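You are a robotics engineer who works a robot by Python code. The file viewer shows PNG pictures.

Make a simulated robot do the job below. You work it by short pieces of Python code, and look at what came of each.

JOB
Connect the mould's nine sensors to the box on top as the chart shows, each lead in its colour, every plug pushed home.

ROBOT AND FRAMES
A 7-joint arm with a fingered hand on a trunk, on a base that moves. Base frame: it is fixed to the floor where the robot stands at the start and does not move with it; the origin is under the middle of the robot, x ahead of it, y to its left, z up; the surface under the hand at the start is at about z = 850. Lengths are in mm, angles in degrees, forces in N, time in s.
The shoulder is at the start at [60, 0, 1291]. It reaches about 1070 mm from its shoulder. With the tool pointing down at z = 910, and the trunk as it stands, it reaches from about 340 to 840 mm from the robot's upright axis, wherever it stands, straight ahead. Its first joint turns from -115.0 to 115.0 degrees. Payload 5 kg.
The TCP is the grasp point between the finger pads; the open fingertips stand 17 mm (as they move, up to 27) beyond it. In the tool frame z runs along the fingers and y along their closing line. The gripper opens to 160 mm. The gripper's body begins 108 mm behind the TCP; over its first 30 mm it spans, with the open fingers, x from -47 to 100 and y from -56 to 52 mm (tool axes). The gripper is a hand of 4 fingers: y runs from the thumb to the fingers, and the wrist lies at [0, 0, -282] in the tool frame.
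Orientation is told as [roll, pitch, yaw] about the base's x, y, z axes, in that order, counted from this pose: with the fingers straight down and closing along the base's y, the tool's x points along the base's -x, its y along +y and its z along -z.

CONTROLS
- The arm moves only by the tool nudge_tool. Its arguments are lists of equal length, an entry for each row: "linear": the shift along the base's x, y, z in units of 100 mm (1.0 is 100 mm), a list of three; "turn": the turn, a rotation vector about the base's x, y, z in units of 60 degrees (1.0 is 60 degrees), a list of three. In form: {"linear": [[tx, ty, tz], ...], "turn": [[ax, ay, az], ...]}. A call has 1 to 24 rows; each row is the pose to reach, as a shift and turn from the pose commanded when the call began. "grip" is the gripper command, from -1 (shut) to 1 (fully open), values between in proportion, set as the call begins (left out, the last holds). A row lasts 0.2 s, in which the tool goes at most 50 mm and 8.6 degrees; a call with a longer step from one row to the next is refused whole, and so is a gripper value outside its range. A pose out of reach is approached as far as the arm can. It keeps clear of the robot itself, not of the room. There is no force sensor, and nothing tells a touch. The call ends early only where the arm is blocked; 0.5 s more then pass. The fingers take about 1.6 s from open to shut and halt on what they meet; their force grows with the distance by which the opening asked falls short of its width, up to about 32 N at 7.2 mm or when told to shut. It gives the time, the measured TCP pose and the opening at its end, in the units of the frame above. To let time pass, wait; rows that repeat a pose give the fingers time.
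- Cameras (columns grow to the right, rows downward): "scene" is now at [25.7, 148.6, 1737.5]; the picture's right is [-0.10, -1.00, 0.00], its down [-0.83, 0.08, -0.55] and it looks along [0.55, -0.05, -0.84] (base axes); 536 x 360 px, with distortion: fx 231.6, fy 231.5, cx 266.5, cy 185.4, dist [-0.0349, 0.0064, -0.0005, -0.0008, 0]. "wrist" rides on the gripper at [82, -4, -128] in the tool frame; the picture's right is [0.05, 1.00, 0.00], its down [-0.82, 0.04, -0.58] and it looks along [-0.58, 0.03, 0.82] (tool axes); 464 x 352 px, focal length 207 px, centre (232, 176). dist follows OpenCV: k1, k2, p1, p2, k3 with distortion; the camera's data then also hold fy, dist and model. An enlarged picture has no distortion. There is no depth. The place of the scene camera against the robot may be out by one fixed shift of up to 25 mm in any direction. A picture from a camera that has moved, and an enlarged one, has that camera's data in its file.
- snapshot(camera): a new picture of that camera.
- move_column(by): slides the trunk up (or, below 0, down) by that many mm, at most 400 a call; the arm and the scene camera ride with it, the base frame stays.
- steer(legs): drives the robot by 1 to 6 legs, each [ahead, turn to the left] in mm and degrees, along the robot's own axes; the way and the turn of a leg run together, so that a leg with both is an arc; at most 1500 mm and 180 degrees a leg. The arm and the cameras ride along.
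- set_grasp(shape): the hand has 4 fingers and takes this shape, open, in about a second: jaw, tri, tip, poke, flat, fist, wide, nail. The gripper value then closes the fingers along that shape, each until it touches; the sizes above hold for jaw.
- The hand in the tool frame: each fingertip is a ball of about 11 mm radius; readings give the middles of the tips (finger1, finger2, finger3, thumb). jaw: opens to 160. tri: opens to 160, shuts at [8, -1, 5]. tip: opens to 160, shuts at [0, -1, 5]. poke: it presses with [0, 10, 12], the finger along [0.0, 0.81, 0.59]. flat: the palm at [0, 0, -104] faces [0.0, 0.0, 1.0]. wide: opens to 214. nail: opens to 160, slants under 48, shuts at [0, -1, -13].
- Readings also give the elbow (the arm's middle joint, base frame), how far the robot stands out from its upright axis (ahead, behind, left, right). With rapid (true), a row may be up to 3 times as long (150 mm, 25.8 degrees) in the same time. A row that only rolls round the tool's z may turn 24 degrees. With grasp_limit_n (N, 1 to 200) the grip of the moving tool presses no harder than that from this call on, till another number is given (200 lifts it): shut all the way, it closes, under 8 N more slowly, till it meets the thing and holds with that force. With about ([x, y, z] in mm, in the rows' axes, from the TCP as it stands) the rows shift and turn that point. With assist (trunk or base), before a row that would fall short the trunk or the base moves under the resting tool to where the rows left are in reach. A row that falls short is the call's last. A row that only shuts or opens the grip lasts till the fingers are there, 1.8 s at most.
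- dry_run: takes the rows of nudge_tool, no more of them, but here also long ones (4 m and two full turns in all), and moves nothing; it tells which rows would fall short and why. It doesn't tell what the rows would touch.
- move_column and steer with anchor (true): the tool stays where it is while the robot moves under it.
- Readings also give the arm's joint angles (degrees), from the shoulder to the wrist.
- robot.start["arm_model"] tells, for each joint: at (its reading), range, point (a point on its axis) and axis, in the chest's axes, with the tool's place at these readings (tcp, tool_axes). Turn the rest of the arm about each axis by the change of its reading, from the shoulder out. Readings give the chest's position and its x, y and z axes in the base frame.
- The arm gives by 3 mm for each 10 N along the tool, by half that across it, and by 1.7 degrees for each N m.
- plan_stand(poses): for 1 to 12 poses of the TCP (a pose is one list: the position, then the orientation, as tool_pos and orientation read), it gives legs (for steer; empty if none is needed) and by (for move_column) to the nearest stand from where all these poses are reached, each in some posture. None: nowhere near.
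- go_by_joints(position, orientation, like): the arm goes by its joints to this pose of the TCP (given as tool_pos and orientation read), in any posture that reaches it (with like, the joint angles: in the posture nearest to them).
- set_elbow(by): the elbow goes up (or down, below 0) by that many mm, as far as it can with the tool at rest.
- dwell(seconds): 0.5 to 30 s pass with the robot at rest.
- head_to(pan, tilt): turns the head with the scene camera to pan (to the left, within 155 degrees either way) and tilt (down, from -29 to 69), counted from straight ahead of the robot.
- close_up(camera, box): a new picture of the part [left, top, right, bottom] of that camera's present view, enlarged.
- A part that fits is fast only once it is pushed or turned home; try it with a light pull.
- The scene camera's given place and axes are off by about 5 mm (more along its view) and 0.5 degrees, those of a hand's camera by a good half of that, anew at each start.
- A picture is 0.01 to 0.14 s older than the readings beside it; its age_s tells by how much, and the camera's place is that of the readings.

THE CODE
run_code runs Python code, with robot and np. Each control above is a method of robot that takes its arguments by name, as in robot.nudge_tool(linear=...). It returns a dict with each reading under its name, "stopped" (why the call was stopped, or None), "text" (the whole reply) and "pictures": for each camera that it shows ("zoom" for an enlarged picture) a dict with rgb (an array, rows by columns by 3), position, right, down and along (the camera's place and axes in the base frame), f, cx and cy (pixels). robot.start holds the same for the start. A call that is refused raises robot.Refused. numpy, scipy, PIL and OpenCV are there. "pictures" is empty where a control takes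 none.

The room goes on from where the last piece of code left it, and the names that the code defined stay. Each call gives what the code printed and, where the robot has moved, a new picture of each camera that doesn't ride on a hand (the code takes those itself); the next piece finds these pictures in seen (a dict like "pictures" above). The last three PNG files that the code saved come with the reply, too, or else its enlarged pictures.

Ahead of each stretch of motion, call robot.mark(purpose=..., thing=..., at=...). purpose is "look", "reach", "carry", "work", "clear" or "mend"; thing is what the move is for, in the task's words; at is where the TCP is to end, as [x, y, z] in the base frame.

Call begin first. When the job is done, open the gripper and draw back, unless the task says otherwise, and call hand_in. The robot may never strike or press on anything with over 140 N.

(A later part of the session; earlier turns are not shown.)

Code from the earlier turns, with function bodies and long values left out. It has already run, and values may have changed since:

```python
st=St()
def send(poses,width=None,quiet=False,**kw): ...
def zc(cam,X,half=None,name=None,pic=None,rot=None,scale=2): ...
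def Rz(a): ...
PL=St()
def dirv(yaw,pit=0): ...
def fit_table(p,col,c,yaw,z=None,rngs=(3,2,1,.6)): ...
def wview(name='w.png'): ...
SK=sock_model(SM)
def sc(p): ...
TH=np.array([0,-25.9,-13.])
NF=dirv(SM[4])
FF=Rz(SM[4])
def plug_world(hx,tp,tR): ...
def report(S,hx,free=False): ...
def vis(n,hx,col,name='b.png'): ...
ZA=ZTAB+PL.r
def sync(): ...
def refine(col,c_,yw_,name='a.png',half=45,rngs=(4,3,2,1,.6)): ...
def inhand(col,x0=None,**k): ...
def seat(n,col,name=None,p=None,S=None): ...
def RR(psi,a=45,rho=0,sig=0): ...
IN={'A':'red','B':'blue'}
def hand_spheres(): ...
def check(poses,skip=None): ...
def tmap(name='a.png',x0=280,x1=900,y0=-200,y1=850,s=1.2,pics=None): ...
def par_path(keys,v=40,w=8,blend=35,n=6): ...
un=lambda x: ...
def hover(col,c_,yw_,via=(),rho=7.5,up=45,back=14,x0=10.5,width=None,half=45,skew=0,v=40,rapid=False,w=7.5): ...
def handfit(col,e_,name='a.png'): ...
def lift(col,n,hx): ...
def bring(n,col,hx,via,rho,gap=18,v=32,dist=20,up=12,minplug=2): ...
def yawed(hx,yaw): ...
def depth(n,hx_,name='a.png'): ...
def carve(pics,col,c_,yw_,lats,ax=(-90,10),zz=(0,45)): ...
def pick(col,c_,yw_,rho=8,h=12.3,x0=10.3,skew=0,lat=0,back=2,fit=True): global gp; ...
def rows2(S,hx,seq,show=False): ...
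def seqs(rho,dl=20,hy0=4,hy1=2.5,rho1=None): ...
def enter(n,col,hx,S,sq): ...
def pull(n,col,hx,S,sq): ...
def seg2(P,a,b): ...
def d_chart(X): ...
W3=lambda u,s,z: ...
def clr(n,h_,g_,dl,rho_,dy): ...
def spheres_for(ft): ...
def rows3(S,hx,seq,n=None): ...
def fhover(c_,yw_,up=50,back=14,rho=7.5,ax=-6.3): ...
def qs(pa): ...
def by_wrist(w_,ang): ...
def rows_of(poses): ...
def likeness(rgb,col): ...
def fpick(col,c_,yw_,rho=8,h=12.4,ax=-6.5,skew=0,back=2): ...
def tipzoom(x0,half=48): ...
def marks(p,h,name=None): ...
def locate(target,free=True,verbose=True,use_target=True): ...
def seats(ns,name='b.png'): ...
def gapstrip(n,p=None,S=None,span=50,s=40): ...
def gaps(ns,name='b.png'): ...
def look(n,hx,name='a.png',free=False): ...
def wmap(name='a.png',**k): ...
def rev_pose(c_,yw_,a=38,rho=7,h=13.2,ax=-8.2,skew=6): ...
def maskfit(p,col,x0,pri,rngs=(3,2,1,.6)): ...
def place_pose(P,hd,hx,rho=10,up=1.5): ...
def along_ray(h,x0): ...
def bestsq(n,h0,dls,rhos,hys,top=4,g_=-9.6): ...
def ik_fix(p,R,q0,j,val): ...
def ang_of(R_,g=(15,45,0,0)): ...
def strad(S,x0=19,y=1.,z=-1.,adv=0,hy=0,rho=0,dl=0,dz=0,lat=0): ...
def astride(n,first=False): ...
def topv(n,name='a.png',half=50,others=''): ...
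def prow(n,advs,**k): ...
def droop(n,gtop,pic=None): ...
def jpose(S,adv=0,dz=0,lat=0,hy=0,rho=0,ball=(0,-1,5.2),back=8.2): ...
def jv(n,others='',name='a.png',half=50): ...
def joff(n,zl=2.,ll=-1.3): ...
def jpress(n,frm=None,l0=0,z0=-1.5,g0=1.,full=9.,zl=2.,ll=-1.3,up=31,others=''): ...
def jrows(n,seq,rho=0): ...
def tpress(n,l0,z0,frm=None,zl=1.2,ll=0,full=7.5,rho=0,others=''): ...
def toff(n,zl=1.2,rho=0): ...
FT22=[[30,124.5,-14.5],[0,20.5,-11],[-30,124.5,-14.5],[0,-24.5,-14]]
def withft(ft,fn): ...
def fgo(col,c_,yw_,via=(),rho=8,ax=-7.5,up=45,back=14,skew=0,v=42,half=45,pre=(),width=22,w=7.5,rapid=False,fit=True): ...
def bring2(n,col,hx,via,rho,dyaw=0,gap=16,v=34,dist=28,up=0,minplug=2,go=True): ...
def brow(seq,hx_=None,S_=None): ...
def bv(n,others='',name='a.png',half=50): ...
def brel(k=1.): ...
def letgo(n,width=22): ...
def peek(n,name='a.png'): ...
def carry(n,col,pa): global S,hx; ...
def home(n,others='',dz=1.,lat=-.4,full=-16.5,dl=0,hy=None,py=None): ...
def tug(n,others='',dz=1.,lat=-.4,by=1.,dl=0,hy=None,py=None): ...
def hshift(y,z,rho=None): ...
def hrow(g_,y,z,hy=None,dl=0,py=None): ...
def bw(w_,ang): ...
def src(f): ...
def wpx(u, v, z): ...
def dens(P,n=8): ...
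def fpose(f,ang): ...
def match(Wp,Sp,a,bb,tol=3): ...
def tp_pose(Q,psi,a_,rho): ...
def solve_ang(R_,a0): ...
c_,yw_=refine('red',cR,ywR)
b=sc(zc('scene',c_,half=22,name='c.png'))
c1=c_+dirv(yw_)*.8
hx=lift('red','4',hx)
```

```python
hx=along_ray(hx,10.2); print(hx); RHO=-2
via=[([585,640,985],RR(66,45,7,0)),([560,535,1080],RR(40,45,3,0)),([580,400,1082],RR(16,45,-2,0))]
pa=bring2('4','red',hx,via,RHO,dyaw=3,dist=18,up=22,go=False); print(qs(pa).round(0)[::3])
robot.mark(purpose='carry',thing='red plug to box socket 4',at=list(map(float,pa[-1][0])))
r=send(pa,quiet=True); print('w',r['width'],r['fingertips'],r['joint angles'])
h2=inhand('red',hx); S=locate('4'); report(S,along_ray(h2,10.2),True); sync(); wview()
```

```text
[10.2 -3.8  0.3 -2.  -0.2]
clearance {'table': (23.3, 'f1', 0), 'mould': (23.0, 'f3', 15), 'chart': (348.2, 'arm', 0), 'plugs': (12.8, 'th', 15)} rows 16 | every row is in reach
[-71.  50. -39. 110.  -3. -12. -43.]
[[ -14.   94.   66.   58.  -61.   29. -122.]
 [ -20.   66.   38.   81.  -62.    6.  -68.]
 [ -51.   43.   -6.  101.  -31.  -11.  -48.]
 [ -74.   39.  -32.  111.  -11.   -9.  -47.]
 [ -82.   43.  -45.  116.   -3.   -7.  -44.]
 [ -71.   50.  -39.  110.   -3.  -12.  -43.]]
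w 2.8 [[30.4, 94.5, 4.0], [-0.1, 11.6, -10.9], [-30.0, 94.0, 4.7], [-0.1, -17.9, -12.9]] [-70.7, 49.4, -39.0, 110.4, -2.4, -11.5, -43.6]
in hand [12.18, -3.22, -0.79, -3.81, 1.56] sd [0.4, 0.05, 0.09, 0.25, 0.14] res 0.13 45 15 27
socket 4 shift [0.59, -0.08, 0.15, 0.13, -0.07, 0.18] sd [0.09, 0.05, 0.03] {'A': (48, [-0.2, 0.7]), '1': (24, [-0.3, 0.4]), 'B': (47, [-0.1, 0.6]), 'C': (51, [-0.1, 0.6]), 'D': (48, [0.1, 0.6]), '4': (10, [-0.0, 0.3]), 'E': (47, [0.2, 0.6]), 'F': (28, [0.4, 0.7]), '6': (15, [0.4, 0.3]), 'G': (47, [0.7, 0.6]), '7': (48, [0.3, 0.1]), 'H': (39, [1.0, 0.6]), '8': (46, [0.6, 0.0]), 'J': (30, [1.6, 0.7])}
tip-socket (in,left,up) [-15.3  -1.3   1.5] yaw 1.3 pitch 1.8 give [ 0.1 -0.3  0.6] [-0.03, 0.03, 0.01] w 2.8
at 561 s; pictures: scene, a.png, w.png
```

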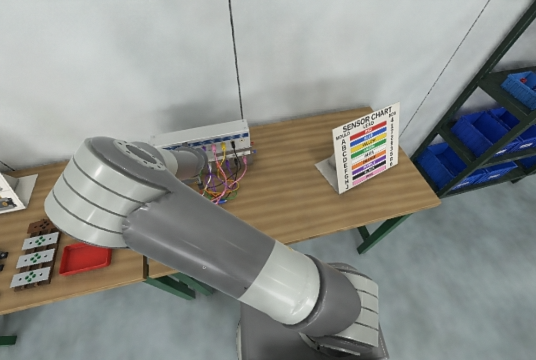

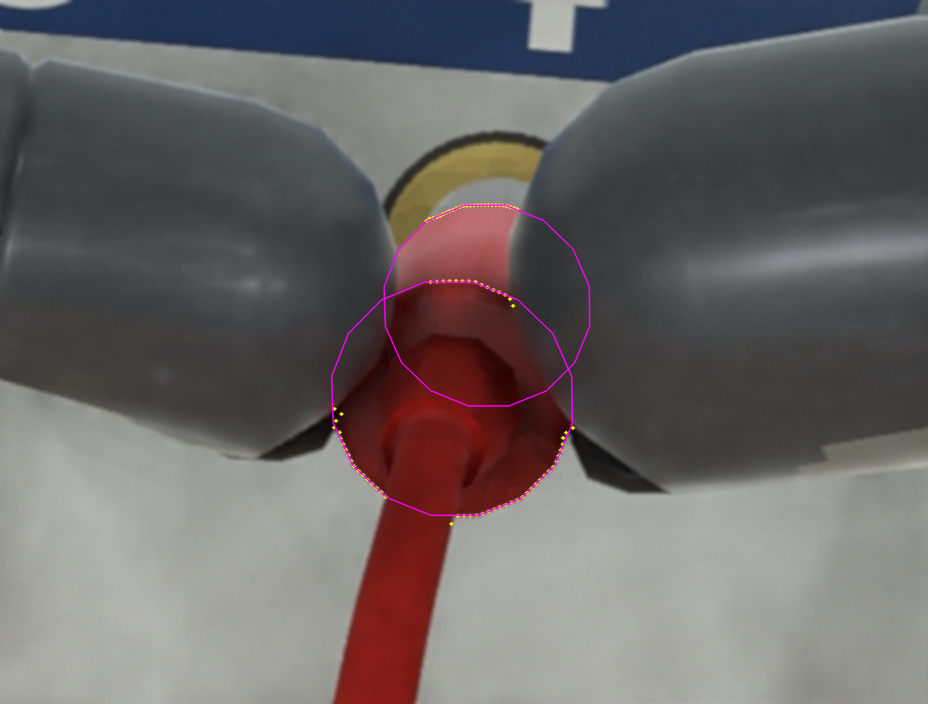

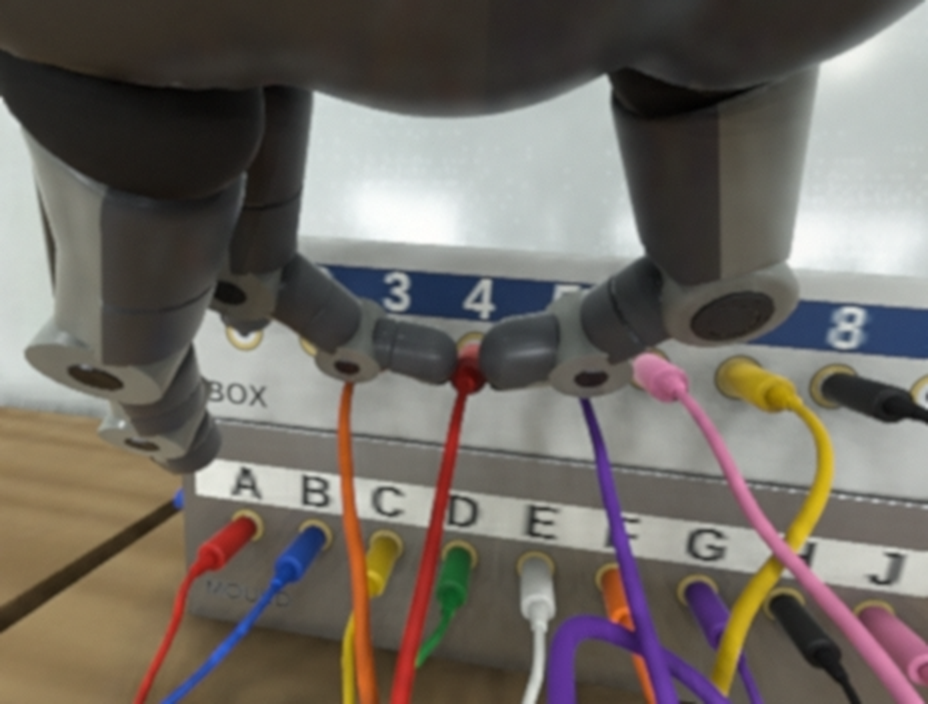

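```python
hx=along_ray(h2,10.5); print(hx); HS_,HN_=hand_spheres()
for rho_ in (-5,-3,-1,1):
    print(rho_,[list(clr('4',hx,-10,dl_,rho_,dy).values())[:5] for dl_,dy in ((0,2),(0,3.5),(-3,3.5),(2,3.5))])
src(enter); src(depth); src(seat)
```

```text
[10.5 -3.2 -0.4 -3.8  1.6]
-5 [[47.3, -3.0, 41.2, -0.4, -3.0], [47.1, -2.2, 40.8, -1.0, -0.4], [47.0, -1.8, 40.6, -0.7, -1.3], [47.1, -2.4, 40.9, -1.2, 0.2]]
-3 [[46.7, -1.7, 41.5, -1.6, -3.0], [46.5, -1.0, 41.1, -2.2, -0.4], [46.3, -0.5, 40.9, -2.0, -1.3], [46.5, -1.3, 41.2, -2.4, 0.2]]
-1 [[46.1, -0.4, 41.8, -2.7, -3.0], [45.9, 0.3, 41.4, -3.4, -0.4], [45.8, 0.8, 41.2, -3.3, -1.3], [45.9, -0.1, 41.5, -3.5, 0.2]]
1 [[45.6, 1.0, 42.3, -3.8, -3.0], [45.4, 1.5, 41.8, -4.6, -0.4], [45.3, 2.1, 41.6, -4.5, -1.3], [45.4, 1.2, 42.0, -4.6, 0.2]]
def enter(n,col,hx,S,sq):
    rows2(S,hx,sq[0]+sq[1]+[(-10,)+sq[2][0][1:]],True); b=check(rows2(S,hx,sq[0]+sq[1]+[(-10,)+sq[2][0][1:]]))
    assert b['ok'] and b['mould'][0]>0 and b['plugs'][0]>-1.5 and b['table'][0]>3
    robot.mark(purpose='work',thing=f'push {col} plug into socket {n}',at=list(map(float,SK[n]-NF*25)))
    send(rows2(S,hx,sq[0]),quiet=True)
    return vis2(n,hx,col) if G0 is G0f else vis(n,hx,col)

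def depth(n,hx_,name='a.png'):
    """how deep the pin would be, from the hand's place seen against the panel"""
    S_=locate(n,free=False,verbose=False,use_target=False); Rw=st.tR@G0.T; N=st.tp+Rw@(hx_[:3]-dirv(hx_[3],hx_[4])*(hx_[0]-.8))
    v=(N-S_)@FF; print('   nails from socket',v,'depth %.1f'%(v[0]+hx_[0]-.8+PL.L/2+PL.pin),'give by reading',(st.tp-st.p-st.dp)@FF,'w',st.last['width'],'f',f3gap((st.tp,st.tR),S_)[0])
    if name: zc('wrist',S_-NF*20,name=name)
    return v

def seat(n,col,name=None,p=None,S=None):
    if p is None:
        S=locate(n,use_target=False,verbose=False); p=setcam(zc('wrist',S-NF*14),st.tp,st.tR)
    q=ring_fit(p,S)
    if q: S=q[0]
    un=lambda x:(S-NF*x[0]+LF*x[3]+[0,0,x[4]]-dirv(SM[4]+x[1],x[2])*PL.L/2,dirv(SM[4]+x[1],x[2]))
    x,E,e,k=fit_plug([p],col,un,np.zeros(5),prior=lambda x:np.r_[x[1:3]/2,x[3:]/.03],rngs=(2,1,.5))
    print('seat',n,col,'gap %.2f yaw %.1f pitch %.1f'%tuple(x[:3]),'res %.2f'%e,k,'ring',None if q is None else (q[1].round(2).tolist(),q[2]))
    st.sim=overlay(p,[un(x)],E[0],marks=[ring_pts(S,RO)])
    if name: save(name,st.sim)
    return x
at 561 s; pictures: none, as the robot has not moved
```

```python
RHO=-3; HY=6.5
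robot.mark(purpose='work',thing='push red plug into box socket 4',at=list(map(float,SK['4']-NF*24)))
send(brow([(8,0,5.5,RHO,0,None,0),(2.5,0,6,RHO,0,None,0),(0,0,6,RHO,0,None,0),(-3.5,0,HY,RHO,0,None,0)]),quiet=True); peek('4',name='c.png'); h3=inhand('red',hx); wview()
```

```text
tip-socket [ 1.   0.4 -0.2] give [-3.  -0.3  0.1] w 2.3
in hand [12.48, -3.46, -0.91, -4.05, 3.11] sd [0.39, 0.05, 0.09, 0.23, 0.15] res 0.08 44 15 28
at 562 s; pictures: scene, c.png, a.png, w.png
```

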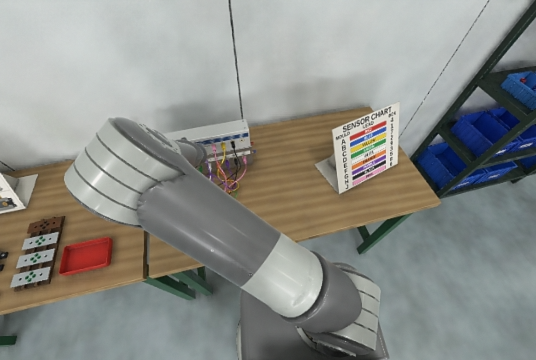

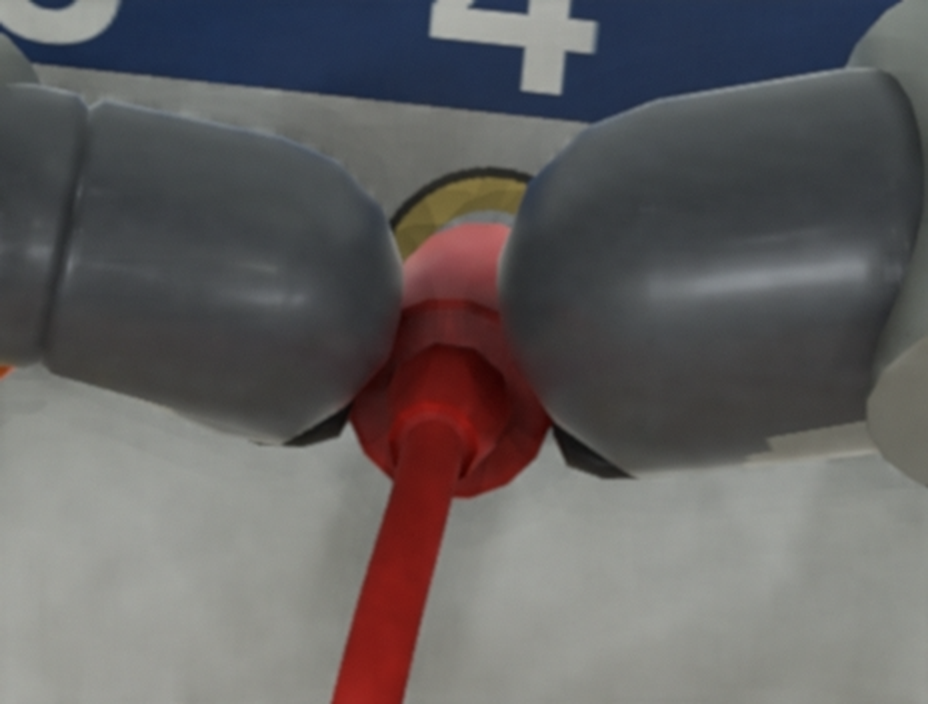

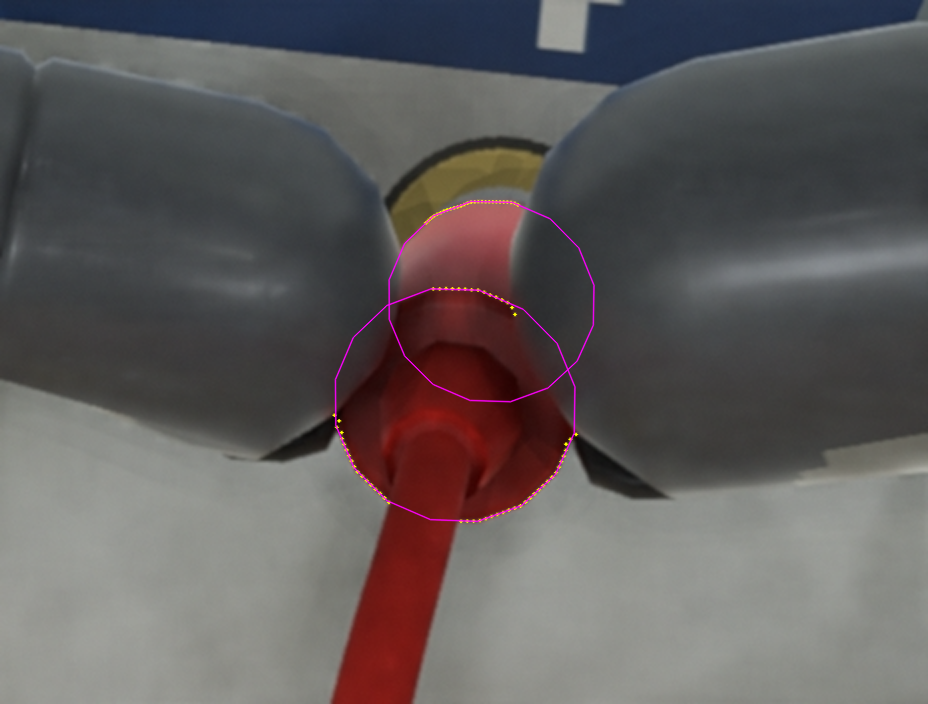

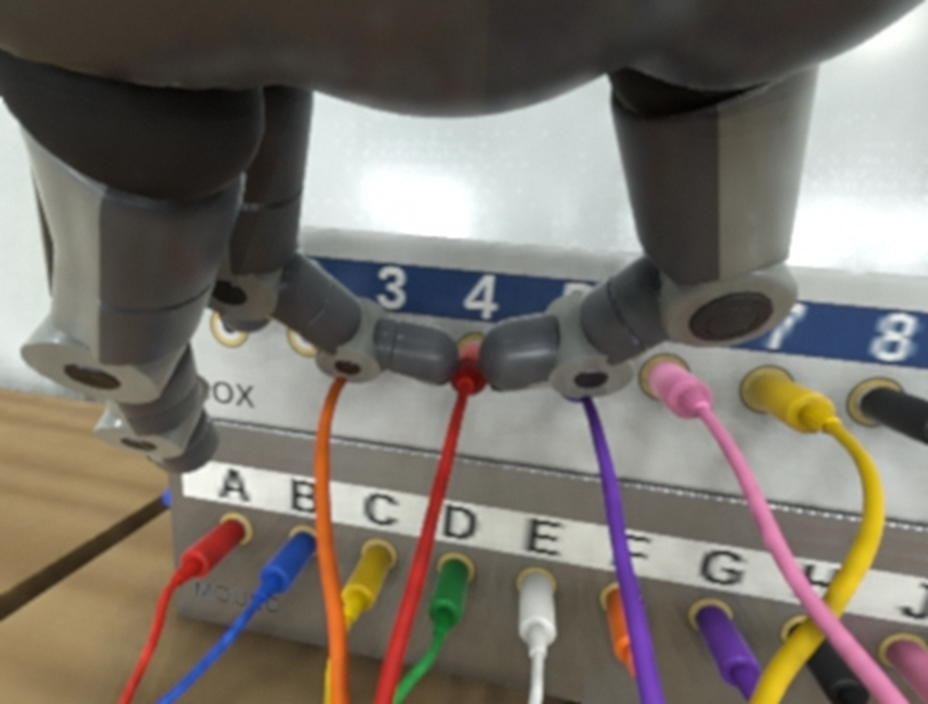

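```python
IN['4']='red'; S2=locate('4',free=False); del IN['4']
for x0_ in (10.,11.,12.):
    h_=along_ray(h3,x0_); tip,d_=plug_world(h_,st.tp,st.tR); print(x0_,((tip-S2)@FF).round(2),(np.degrees(d_@FF)).round(1))
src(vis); print(PL.__dict__ if hasattr(PL,'__dict__') else PL)
```

```text
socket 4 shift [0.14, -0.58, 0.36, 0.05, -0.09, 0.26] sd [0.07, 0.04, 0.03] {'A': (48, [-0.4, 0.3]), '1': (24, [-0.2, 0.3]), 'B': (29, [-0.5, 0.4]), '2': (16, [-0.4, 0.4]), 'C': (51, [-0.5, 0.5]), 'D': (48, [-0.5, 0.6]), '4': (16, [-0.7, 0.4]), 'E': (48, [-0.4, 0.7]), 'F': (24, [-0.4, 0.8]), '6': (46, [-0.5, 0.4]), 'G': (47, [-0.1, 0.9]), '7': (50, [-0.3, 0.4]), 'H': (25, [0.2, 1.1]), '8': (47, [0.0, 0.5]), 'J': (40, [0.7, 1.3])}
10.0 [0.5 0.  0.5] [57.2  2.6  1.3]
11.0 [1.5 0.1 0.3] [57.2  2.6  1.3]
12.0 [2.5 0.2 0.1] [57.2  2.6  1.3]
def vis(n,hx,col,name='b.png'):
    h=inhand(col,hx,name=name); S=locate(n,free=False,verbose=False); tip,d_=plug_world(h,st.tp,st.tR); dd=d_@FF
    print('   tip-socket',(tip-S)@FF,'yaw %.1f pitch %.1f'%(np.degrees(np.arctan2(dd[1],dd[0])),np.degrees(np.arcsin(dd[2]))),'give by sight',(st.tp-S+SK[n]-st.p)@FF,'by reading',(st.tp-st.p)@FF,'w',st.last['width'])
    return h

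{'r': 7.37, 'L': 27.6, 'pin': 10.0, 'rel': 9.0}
at 562 s; pictures: 3852_zoom.png, 3853_zoom.png, 3854_zoom.png
```

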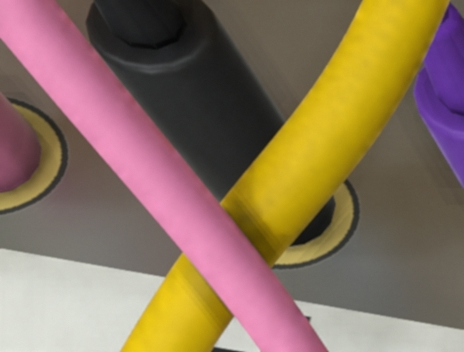

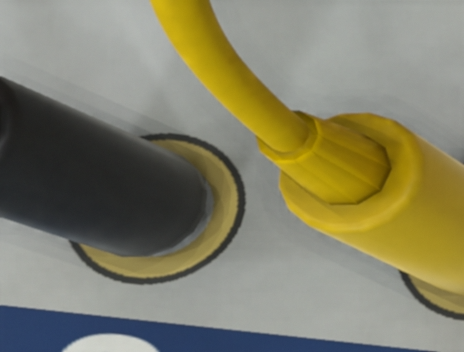

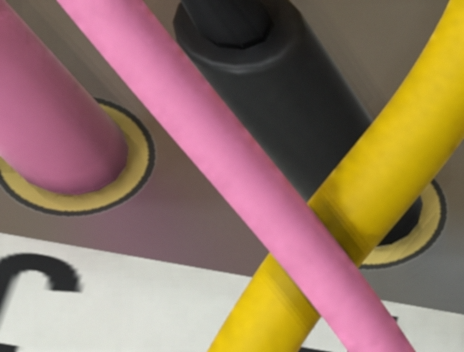

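```python
send(brow([(-6,0,HY,RHO,0,None,0),(-8.5,0,HY,RHO,0,None,0),(-11,0,HY,RHO,0.2,None,0)]),quiet=True); v=depth('4',hx,name='c.png'); h3=inhand('red',hx,name=None); wview()
```

```text
nails from socket [-28.9  -1.7   0.3] depth 4.6 give by reading [-5.6 -0.8  1.4] w 1.6 f 5.4
in hand [12.49, -3.39, -0.92, -3.18, 3.24] sd [0.39, 0.05, 0.09, 0.22, 0.14] res 0.13 44 15 28
at 563 s; pictures: scene, c.png, w.png
```

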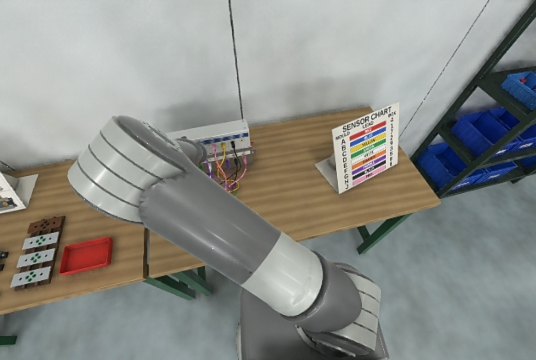

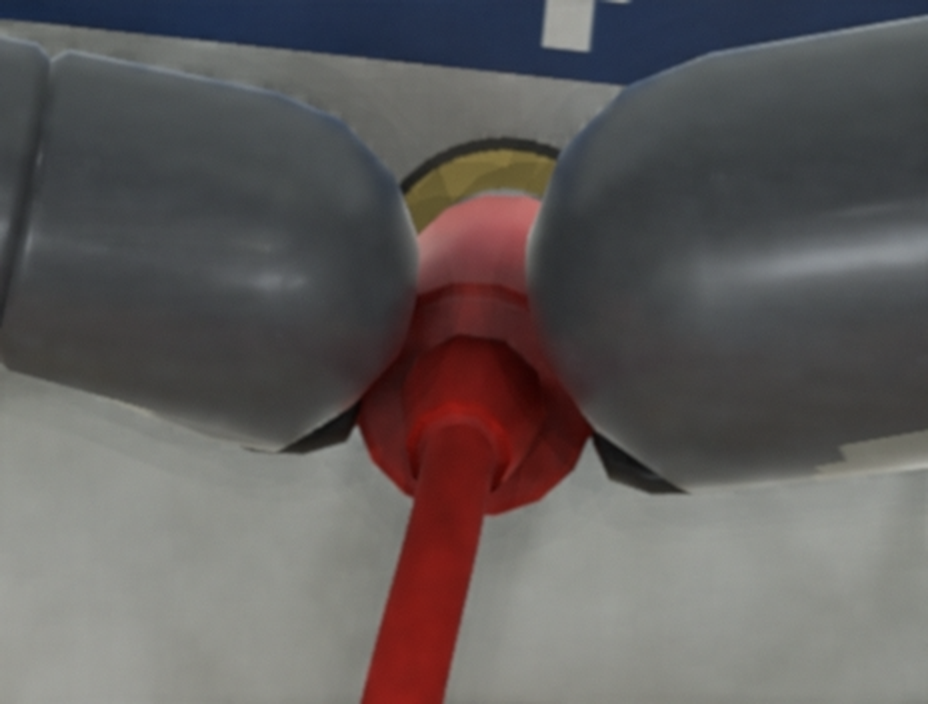

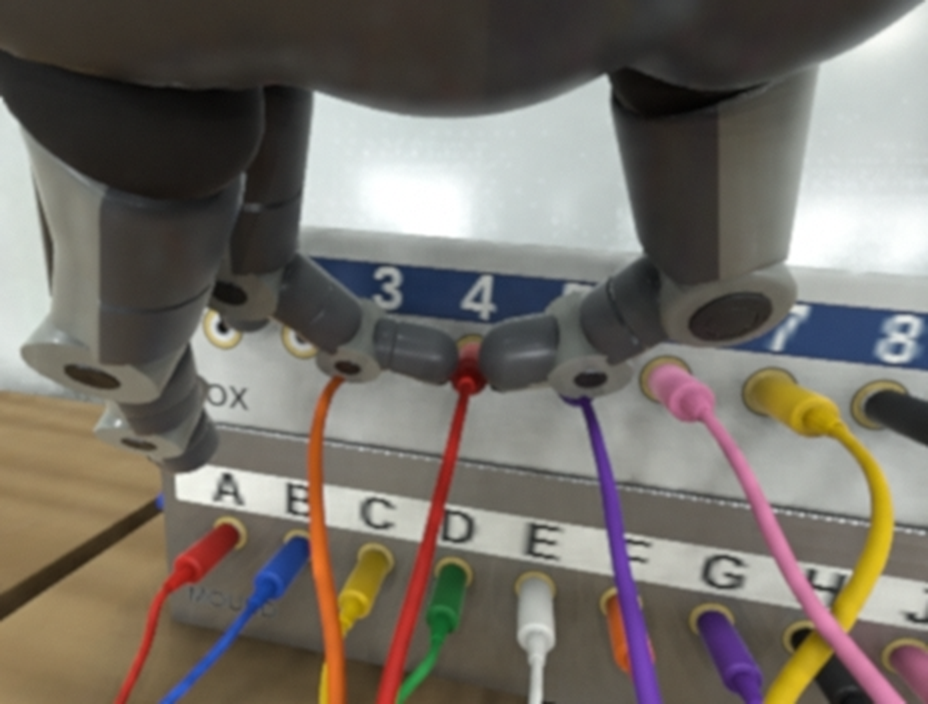

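```python
send(brow([(-12,0,HY,RHO,.2,None,.8),(-14.5,0,HY+.5,RHO,.3,None,1.4),(-17,0,HY+1,RHO,.3,None,1.6)]),quiet=True); v=depth('4',hx,name='c.png'); h3=inhand('red',hx,name=None); wview()
```

```text
nails from socket [-24.9  -1.4   1.1] depth 8.6 give by reading [-8.9 -1.6  1.6] w 1.6 f 2.2
in hand [12.55, -3.47, -1.3, -4.07, 1.45] sd [0.41, 0.05, 0.09, 0.26, 0.15] res 0.11 44 14 26
at 564 s; pictures: scene, c.png, w.png
```

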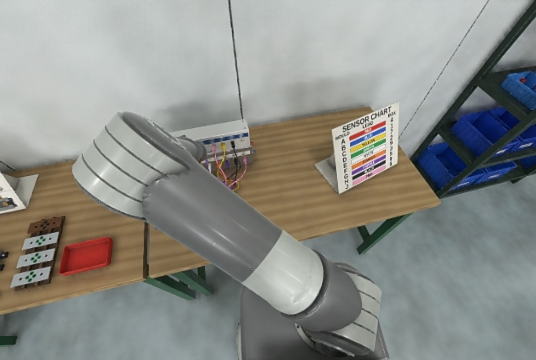

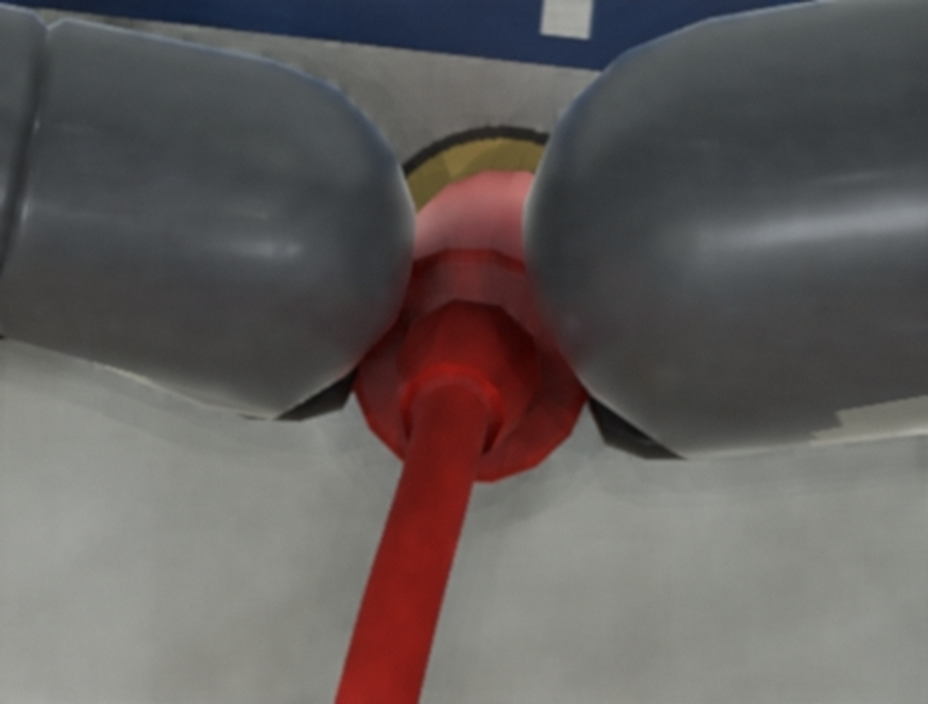

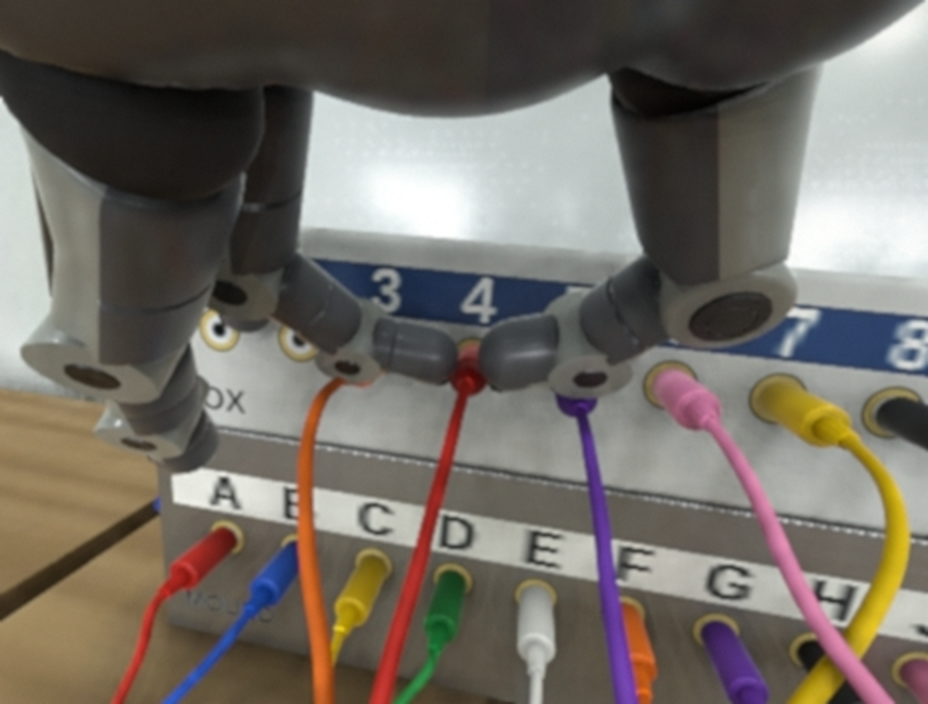

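```python
IN['4']='red'; st.stop=-8.1
robot.mark(purpose='work',thing='light pull on red plug in box socket 4',at=list(map(float,SK['4']-NF*26)))
send(brow([(-11,0,HY+1,RHO,.6,None,1.2),(-7.3,0,HY+1,RHO,.8,None,.9)]),quiet=True); v=depth('4',hx,name='c.png'); wview()
```

```text
nails from socket [-25.3  -1.2   1.4] depth 8.2 give by reading [0.1 0.1 1.6] w 0.6 f 3.0
at 565 s; pictures: scene, c.png, w.png
```

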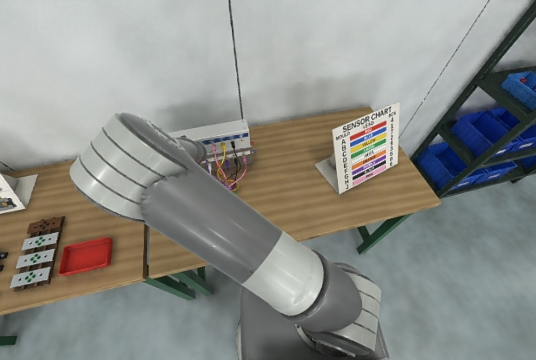

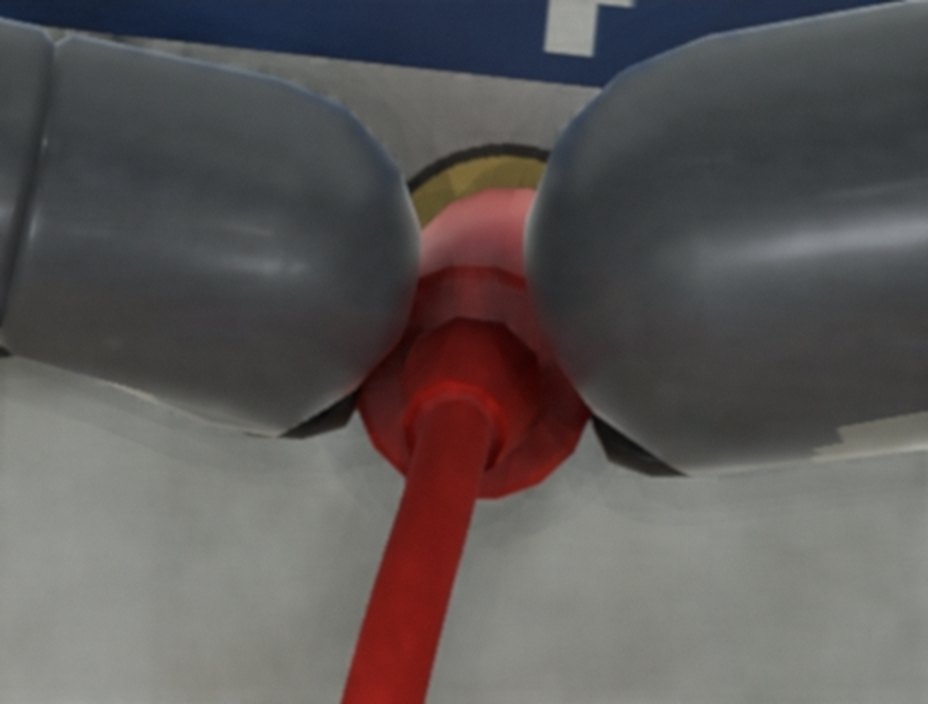

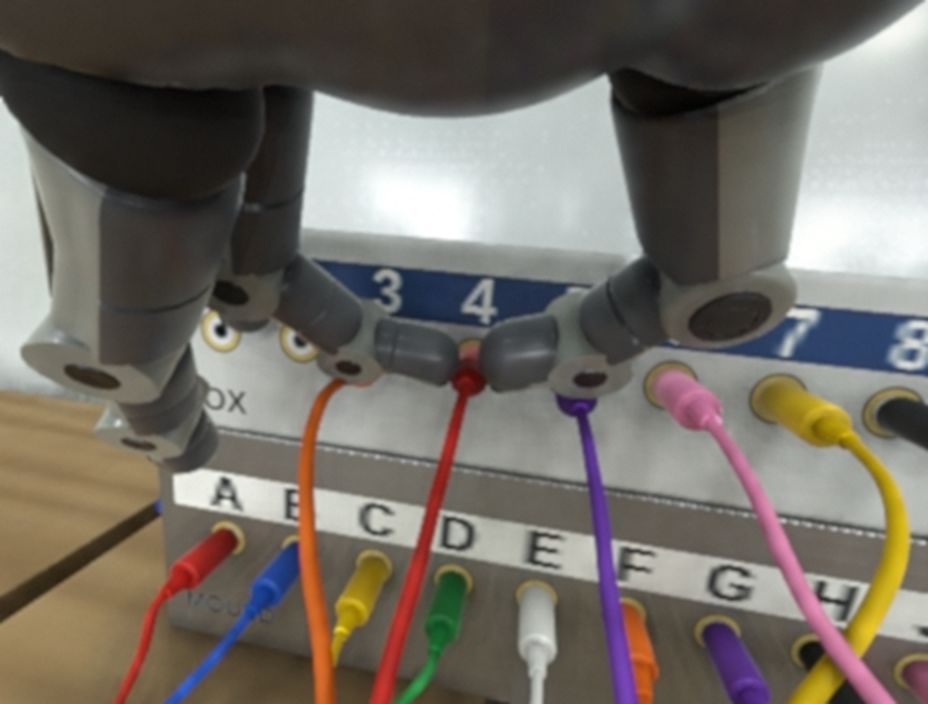

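```python
r=letgo('4',width=17); print(r['width']); sync(); locate('4',verbose=False); wview(); zc('wrist',SK['4']-NF*15,half=75,name='a.png'); tmap('c.png',280,860,-220,760,1.1)
```

```text
17.9
at 567 s; pictures: scene, w.png, a.png, c.png
```

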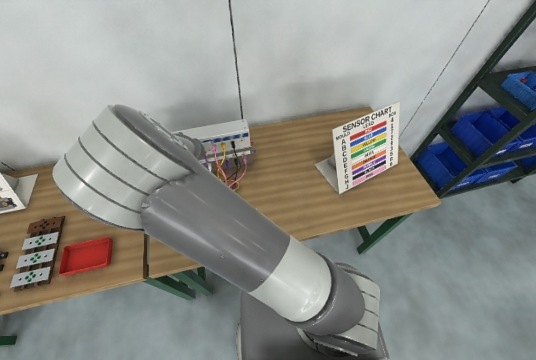

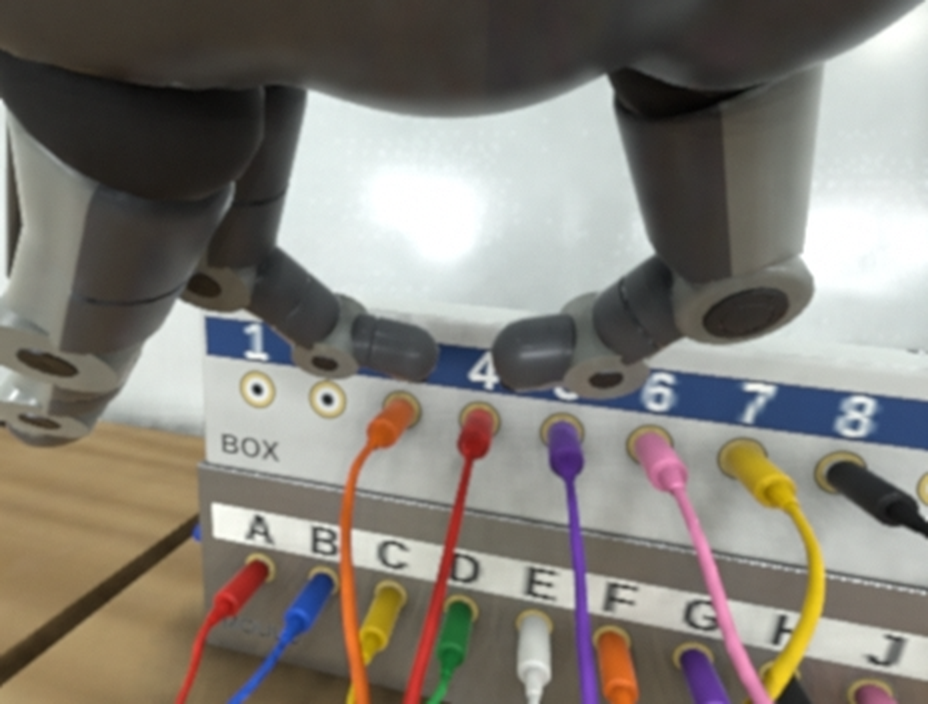

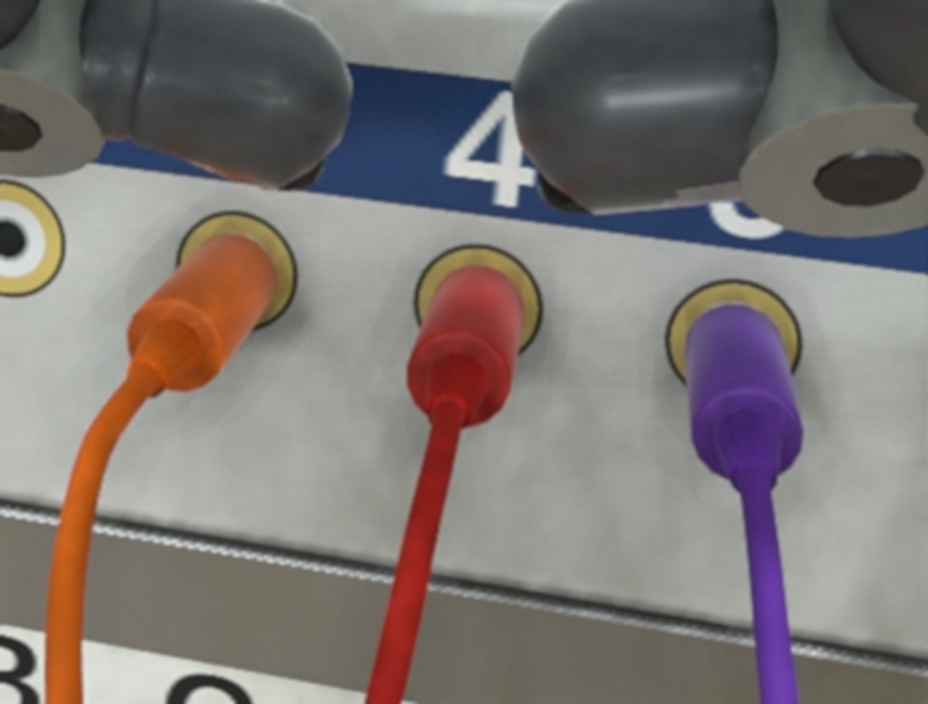

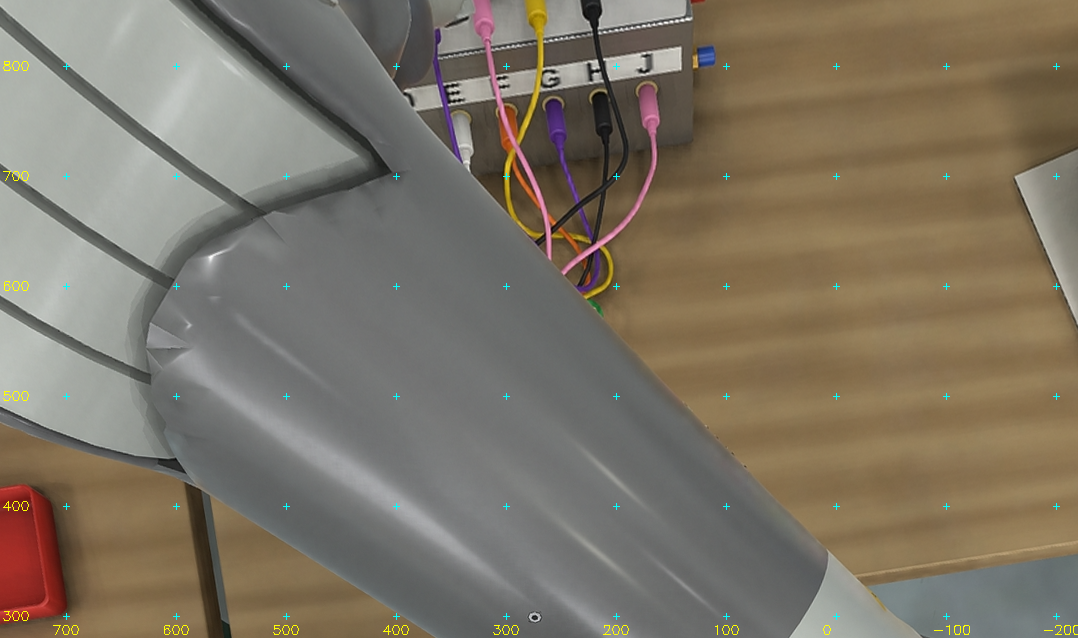

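```python
a0=solve_ang(st.R,[15,45,-3,0]); print(a0,st.p)
keys=[(st.p,a0),(st.p+[-25,25,50],(22,38,0,0)),([575,480,1095],(55,12,5,0)),([540,520,1010],(88,-20,8,0))]
pa=par_path(keys,v=45,w=11,blend=30); b_=withft(FT22,lambda:check(pa)); print(qs(pa).round(0)[::2]); assert b_['ok']
robot.mark(purpose='reach',thing='green plug',at=[549,492,868])
r=send(pa,quiet=True,width=24,rapid=True); print(r['width'],r['joint angles'],r['elbow']); sync(); wview(); tmap('c.png',280,860,-220,760,1.1)
```

```text
[16.3 43.1 -2.8  0. ] [ 650.4  363.6 1059.1]
clearance {'table': (158.9, 'th', 10), 'mould': (30.2, 'th', 8), 'chart': (451.8, 'th', 0), 'plugs': (43.3, 'f2', 0)} rows 11 | would fall short: row 10, 11 (row 10: joint 7 at its end (1 is at the shoulder); short by 5.0 mm and 3.0 degrees; no clear posture reaches the last pose from here; it does with the base 200.0 mm ahead and 0.0 to the left; it does with the tool turned by [0.0, -28.0, 10.0] degrees about the base axes; with assist the robot looks for a place from which the rows are in reach)
[[ -64.   39.  -31.  110.  -13.   -2.  -50.]
 [ -35.   32.    4.  103.  -22.   17.  -70.]
 [ -23.   40.   23.   88.  -25.   43.  -99.]
 [ -28.   53.   25.   67.  -34.   72. -122.]
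 [ -39.   70.   19.   38.  -49.  103. -149.]
 [ -50.   88.   11.    5.  -65.  133. -172.]]
Traceback (most recent call last):
  File "code364", line 4, in <module>
    pa=par_path(keys,v=45,w=11,blend=30); b_=withft(FT22,lambda:check(pa)); print(qs(pa).round(0)[::2]); assert b_['ok']
                                                                                                                ~~^^^^^^
AssertionError
at 567 s; pictures: scene
```

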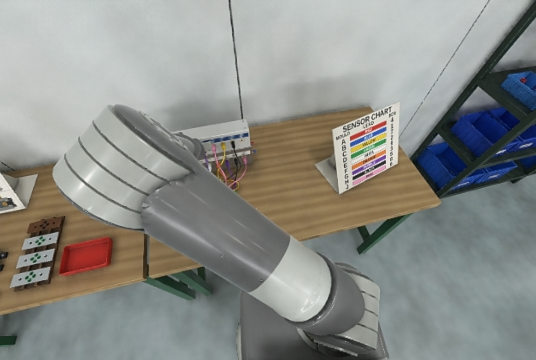

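```python
keys=[(st.p,a0),(st.p+[-28,22,48],(22,38,0,0)),([560,455,1092],(52,20,4,0)),([515,500,1035],(80,6,5,0))]
pa=par_path(keys,v=45,w=11,blend=30); b_=withft(FT22,lambda:check(pa)); print(qs(pa).round(0)[::2]); assert b_['ok']
robot.mark(purpose='reach',thing='green plug',at=[549,492,868])
r=send(pa,quiet=True,width=24,rapid=True); print(r['width'],r['joint angles'],r['elbow']); sync(); wview(); tmap('c.png',280,860,-220,760,1.1)
```

```text
clearance {'table': (186.0, 'th', 8), 'mould': (43.7, 'th', 0), 'chart': (451.6, 'th', 0), 'plugs': (43.8, 'f2', 0)} rows 9 | every row is in reach
[[ -64.   39.  -31.  110.  -13.   -2.  -50.]
 [ -35.   31.    3.  106.  -23.   13.  -69.]
 [ -19.   37.   26.   96.  -25.   33.  -96.]
 [ -21.   47.   31.   85.  -31.   51. -117.]
 [ -26.   54.   31.   75.  -38.   64. -130.]]
22.0 [-31.4, 51.5, 21.7, 75.5, -28.5, 62.6, -135.0] [330.8, 179.9, 1501.0]
at 569 s; pictures: scene, w.png, c.png
```

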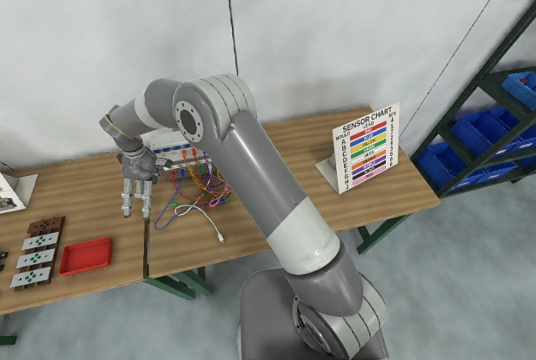

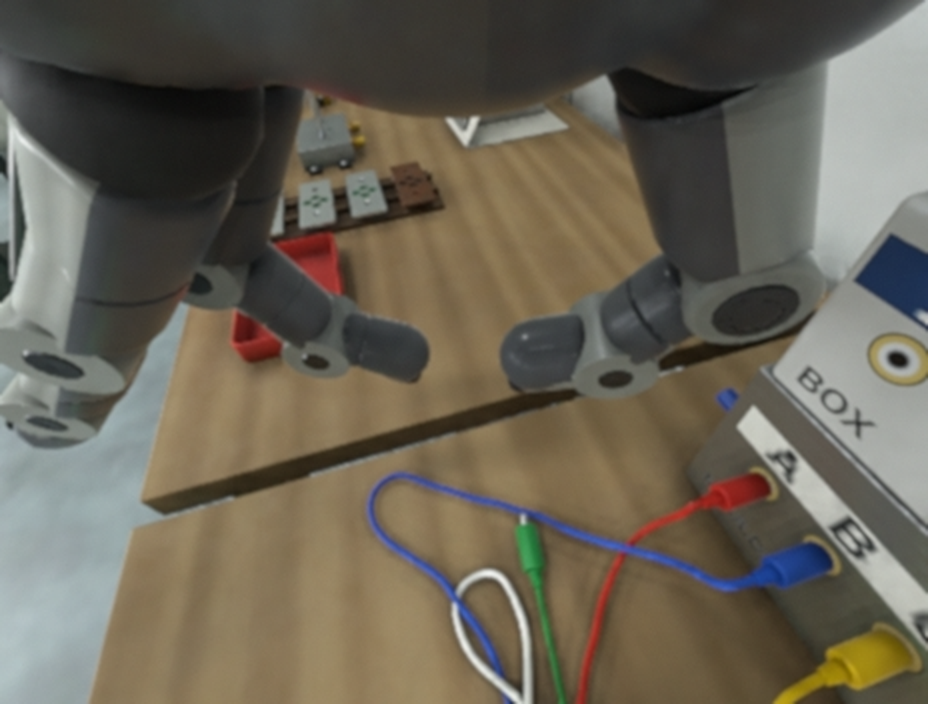

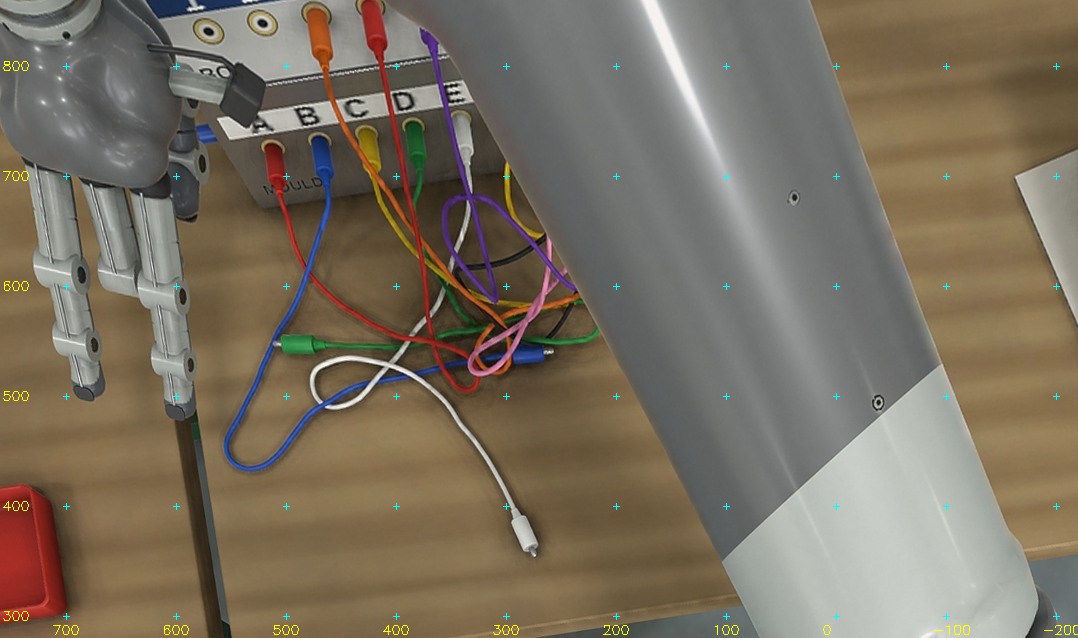

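```python
c_,yw_=refine('green',np.array([548,489,ZA]),89,half=60)
b=sc(zc('scene',c_,half=22,name='b.png')); q=fit_table(b,'green',c_,yw_); print('scene',q[0],q[1],q[3],q[4]); print(TH)
p=robot.snapshot(camera='wrist')['pictures']['wrist']; b=zc('scene',[570,420,900],half=40,name='c.png'); bb=sc(b)
```

```text
green at [543.6 486.5 856.6] 89.7 moved [-2.6  4.4  0. ] res 0.24 106 | free [-0.5  0.2  1.7] 89.7 0.20
scene [544.6 486.9 856.6] 89.40379490937484 0.1321831379052578 106
[  0.  -25.9 -13. ]
at 569 s; pictures: a.png, b.png, c.png
```

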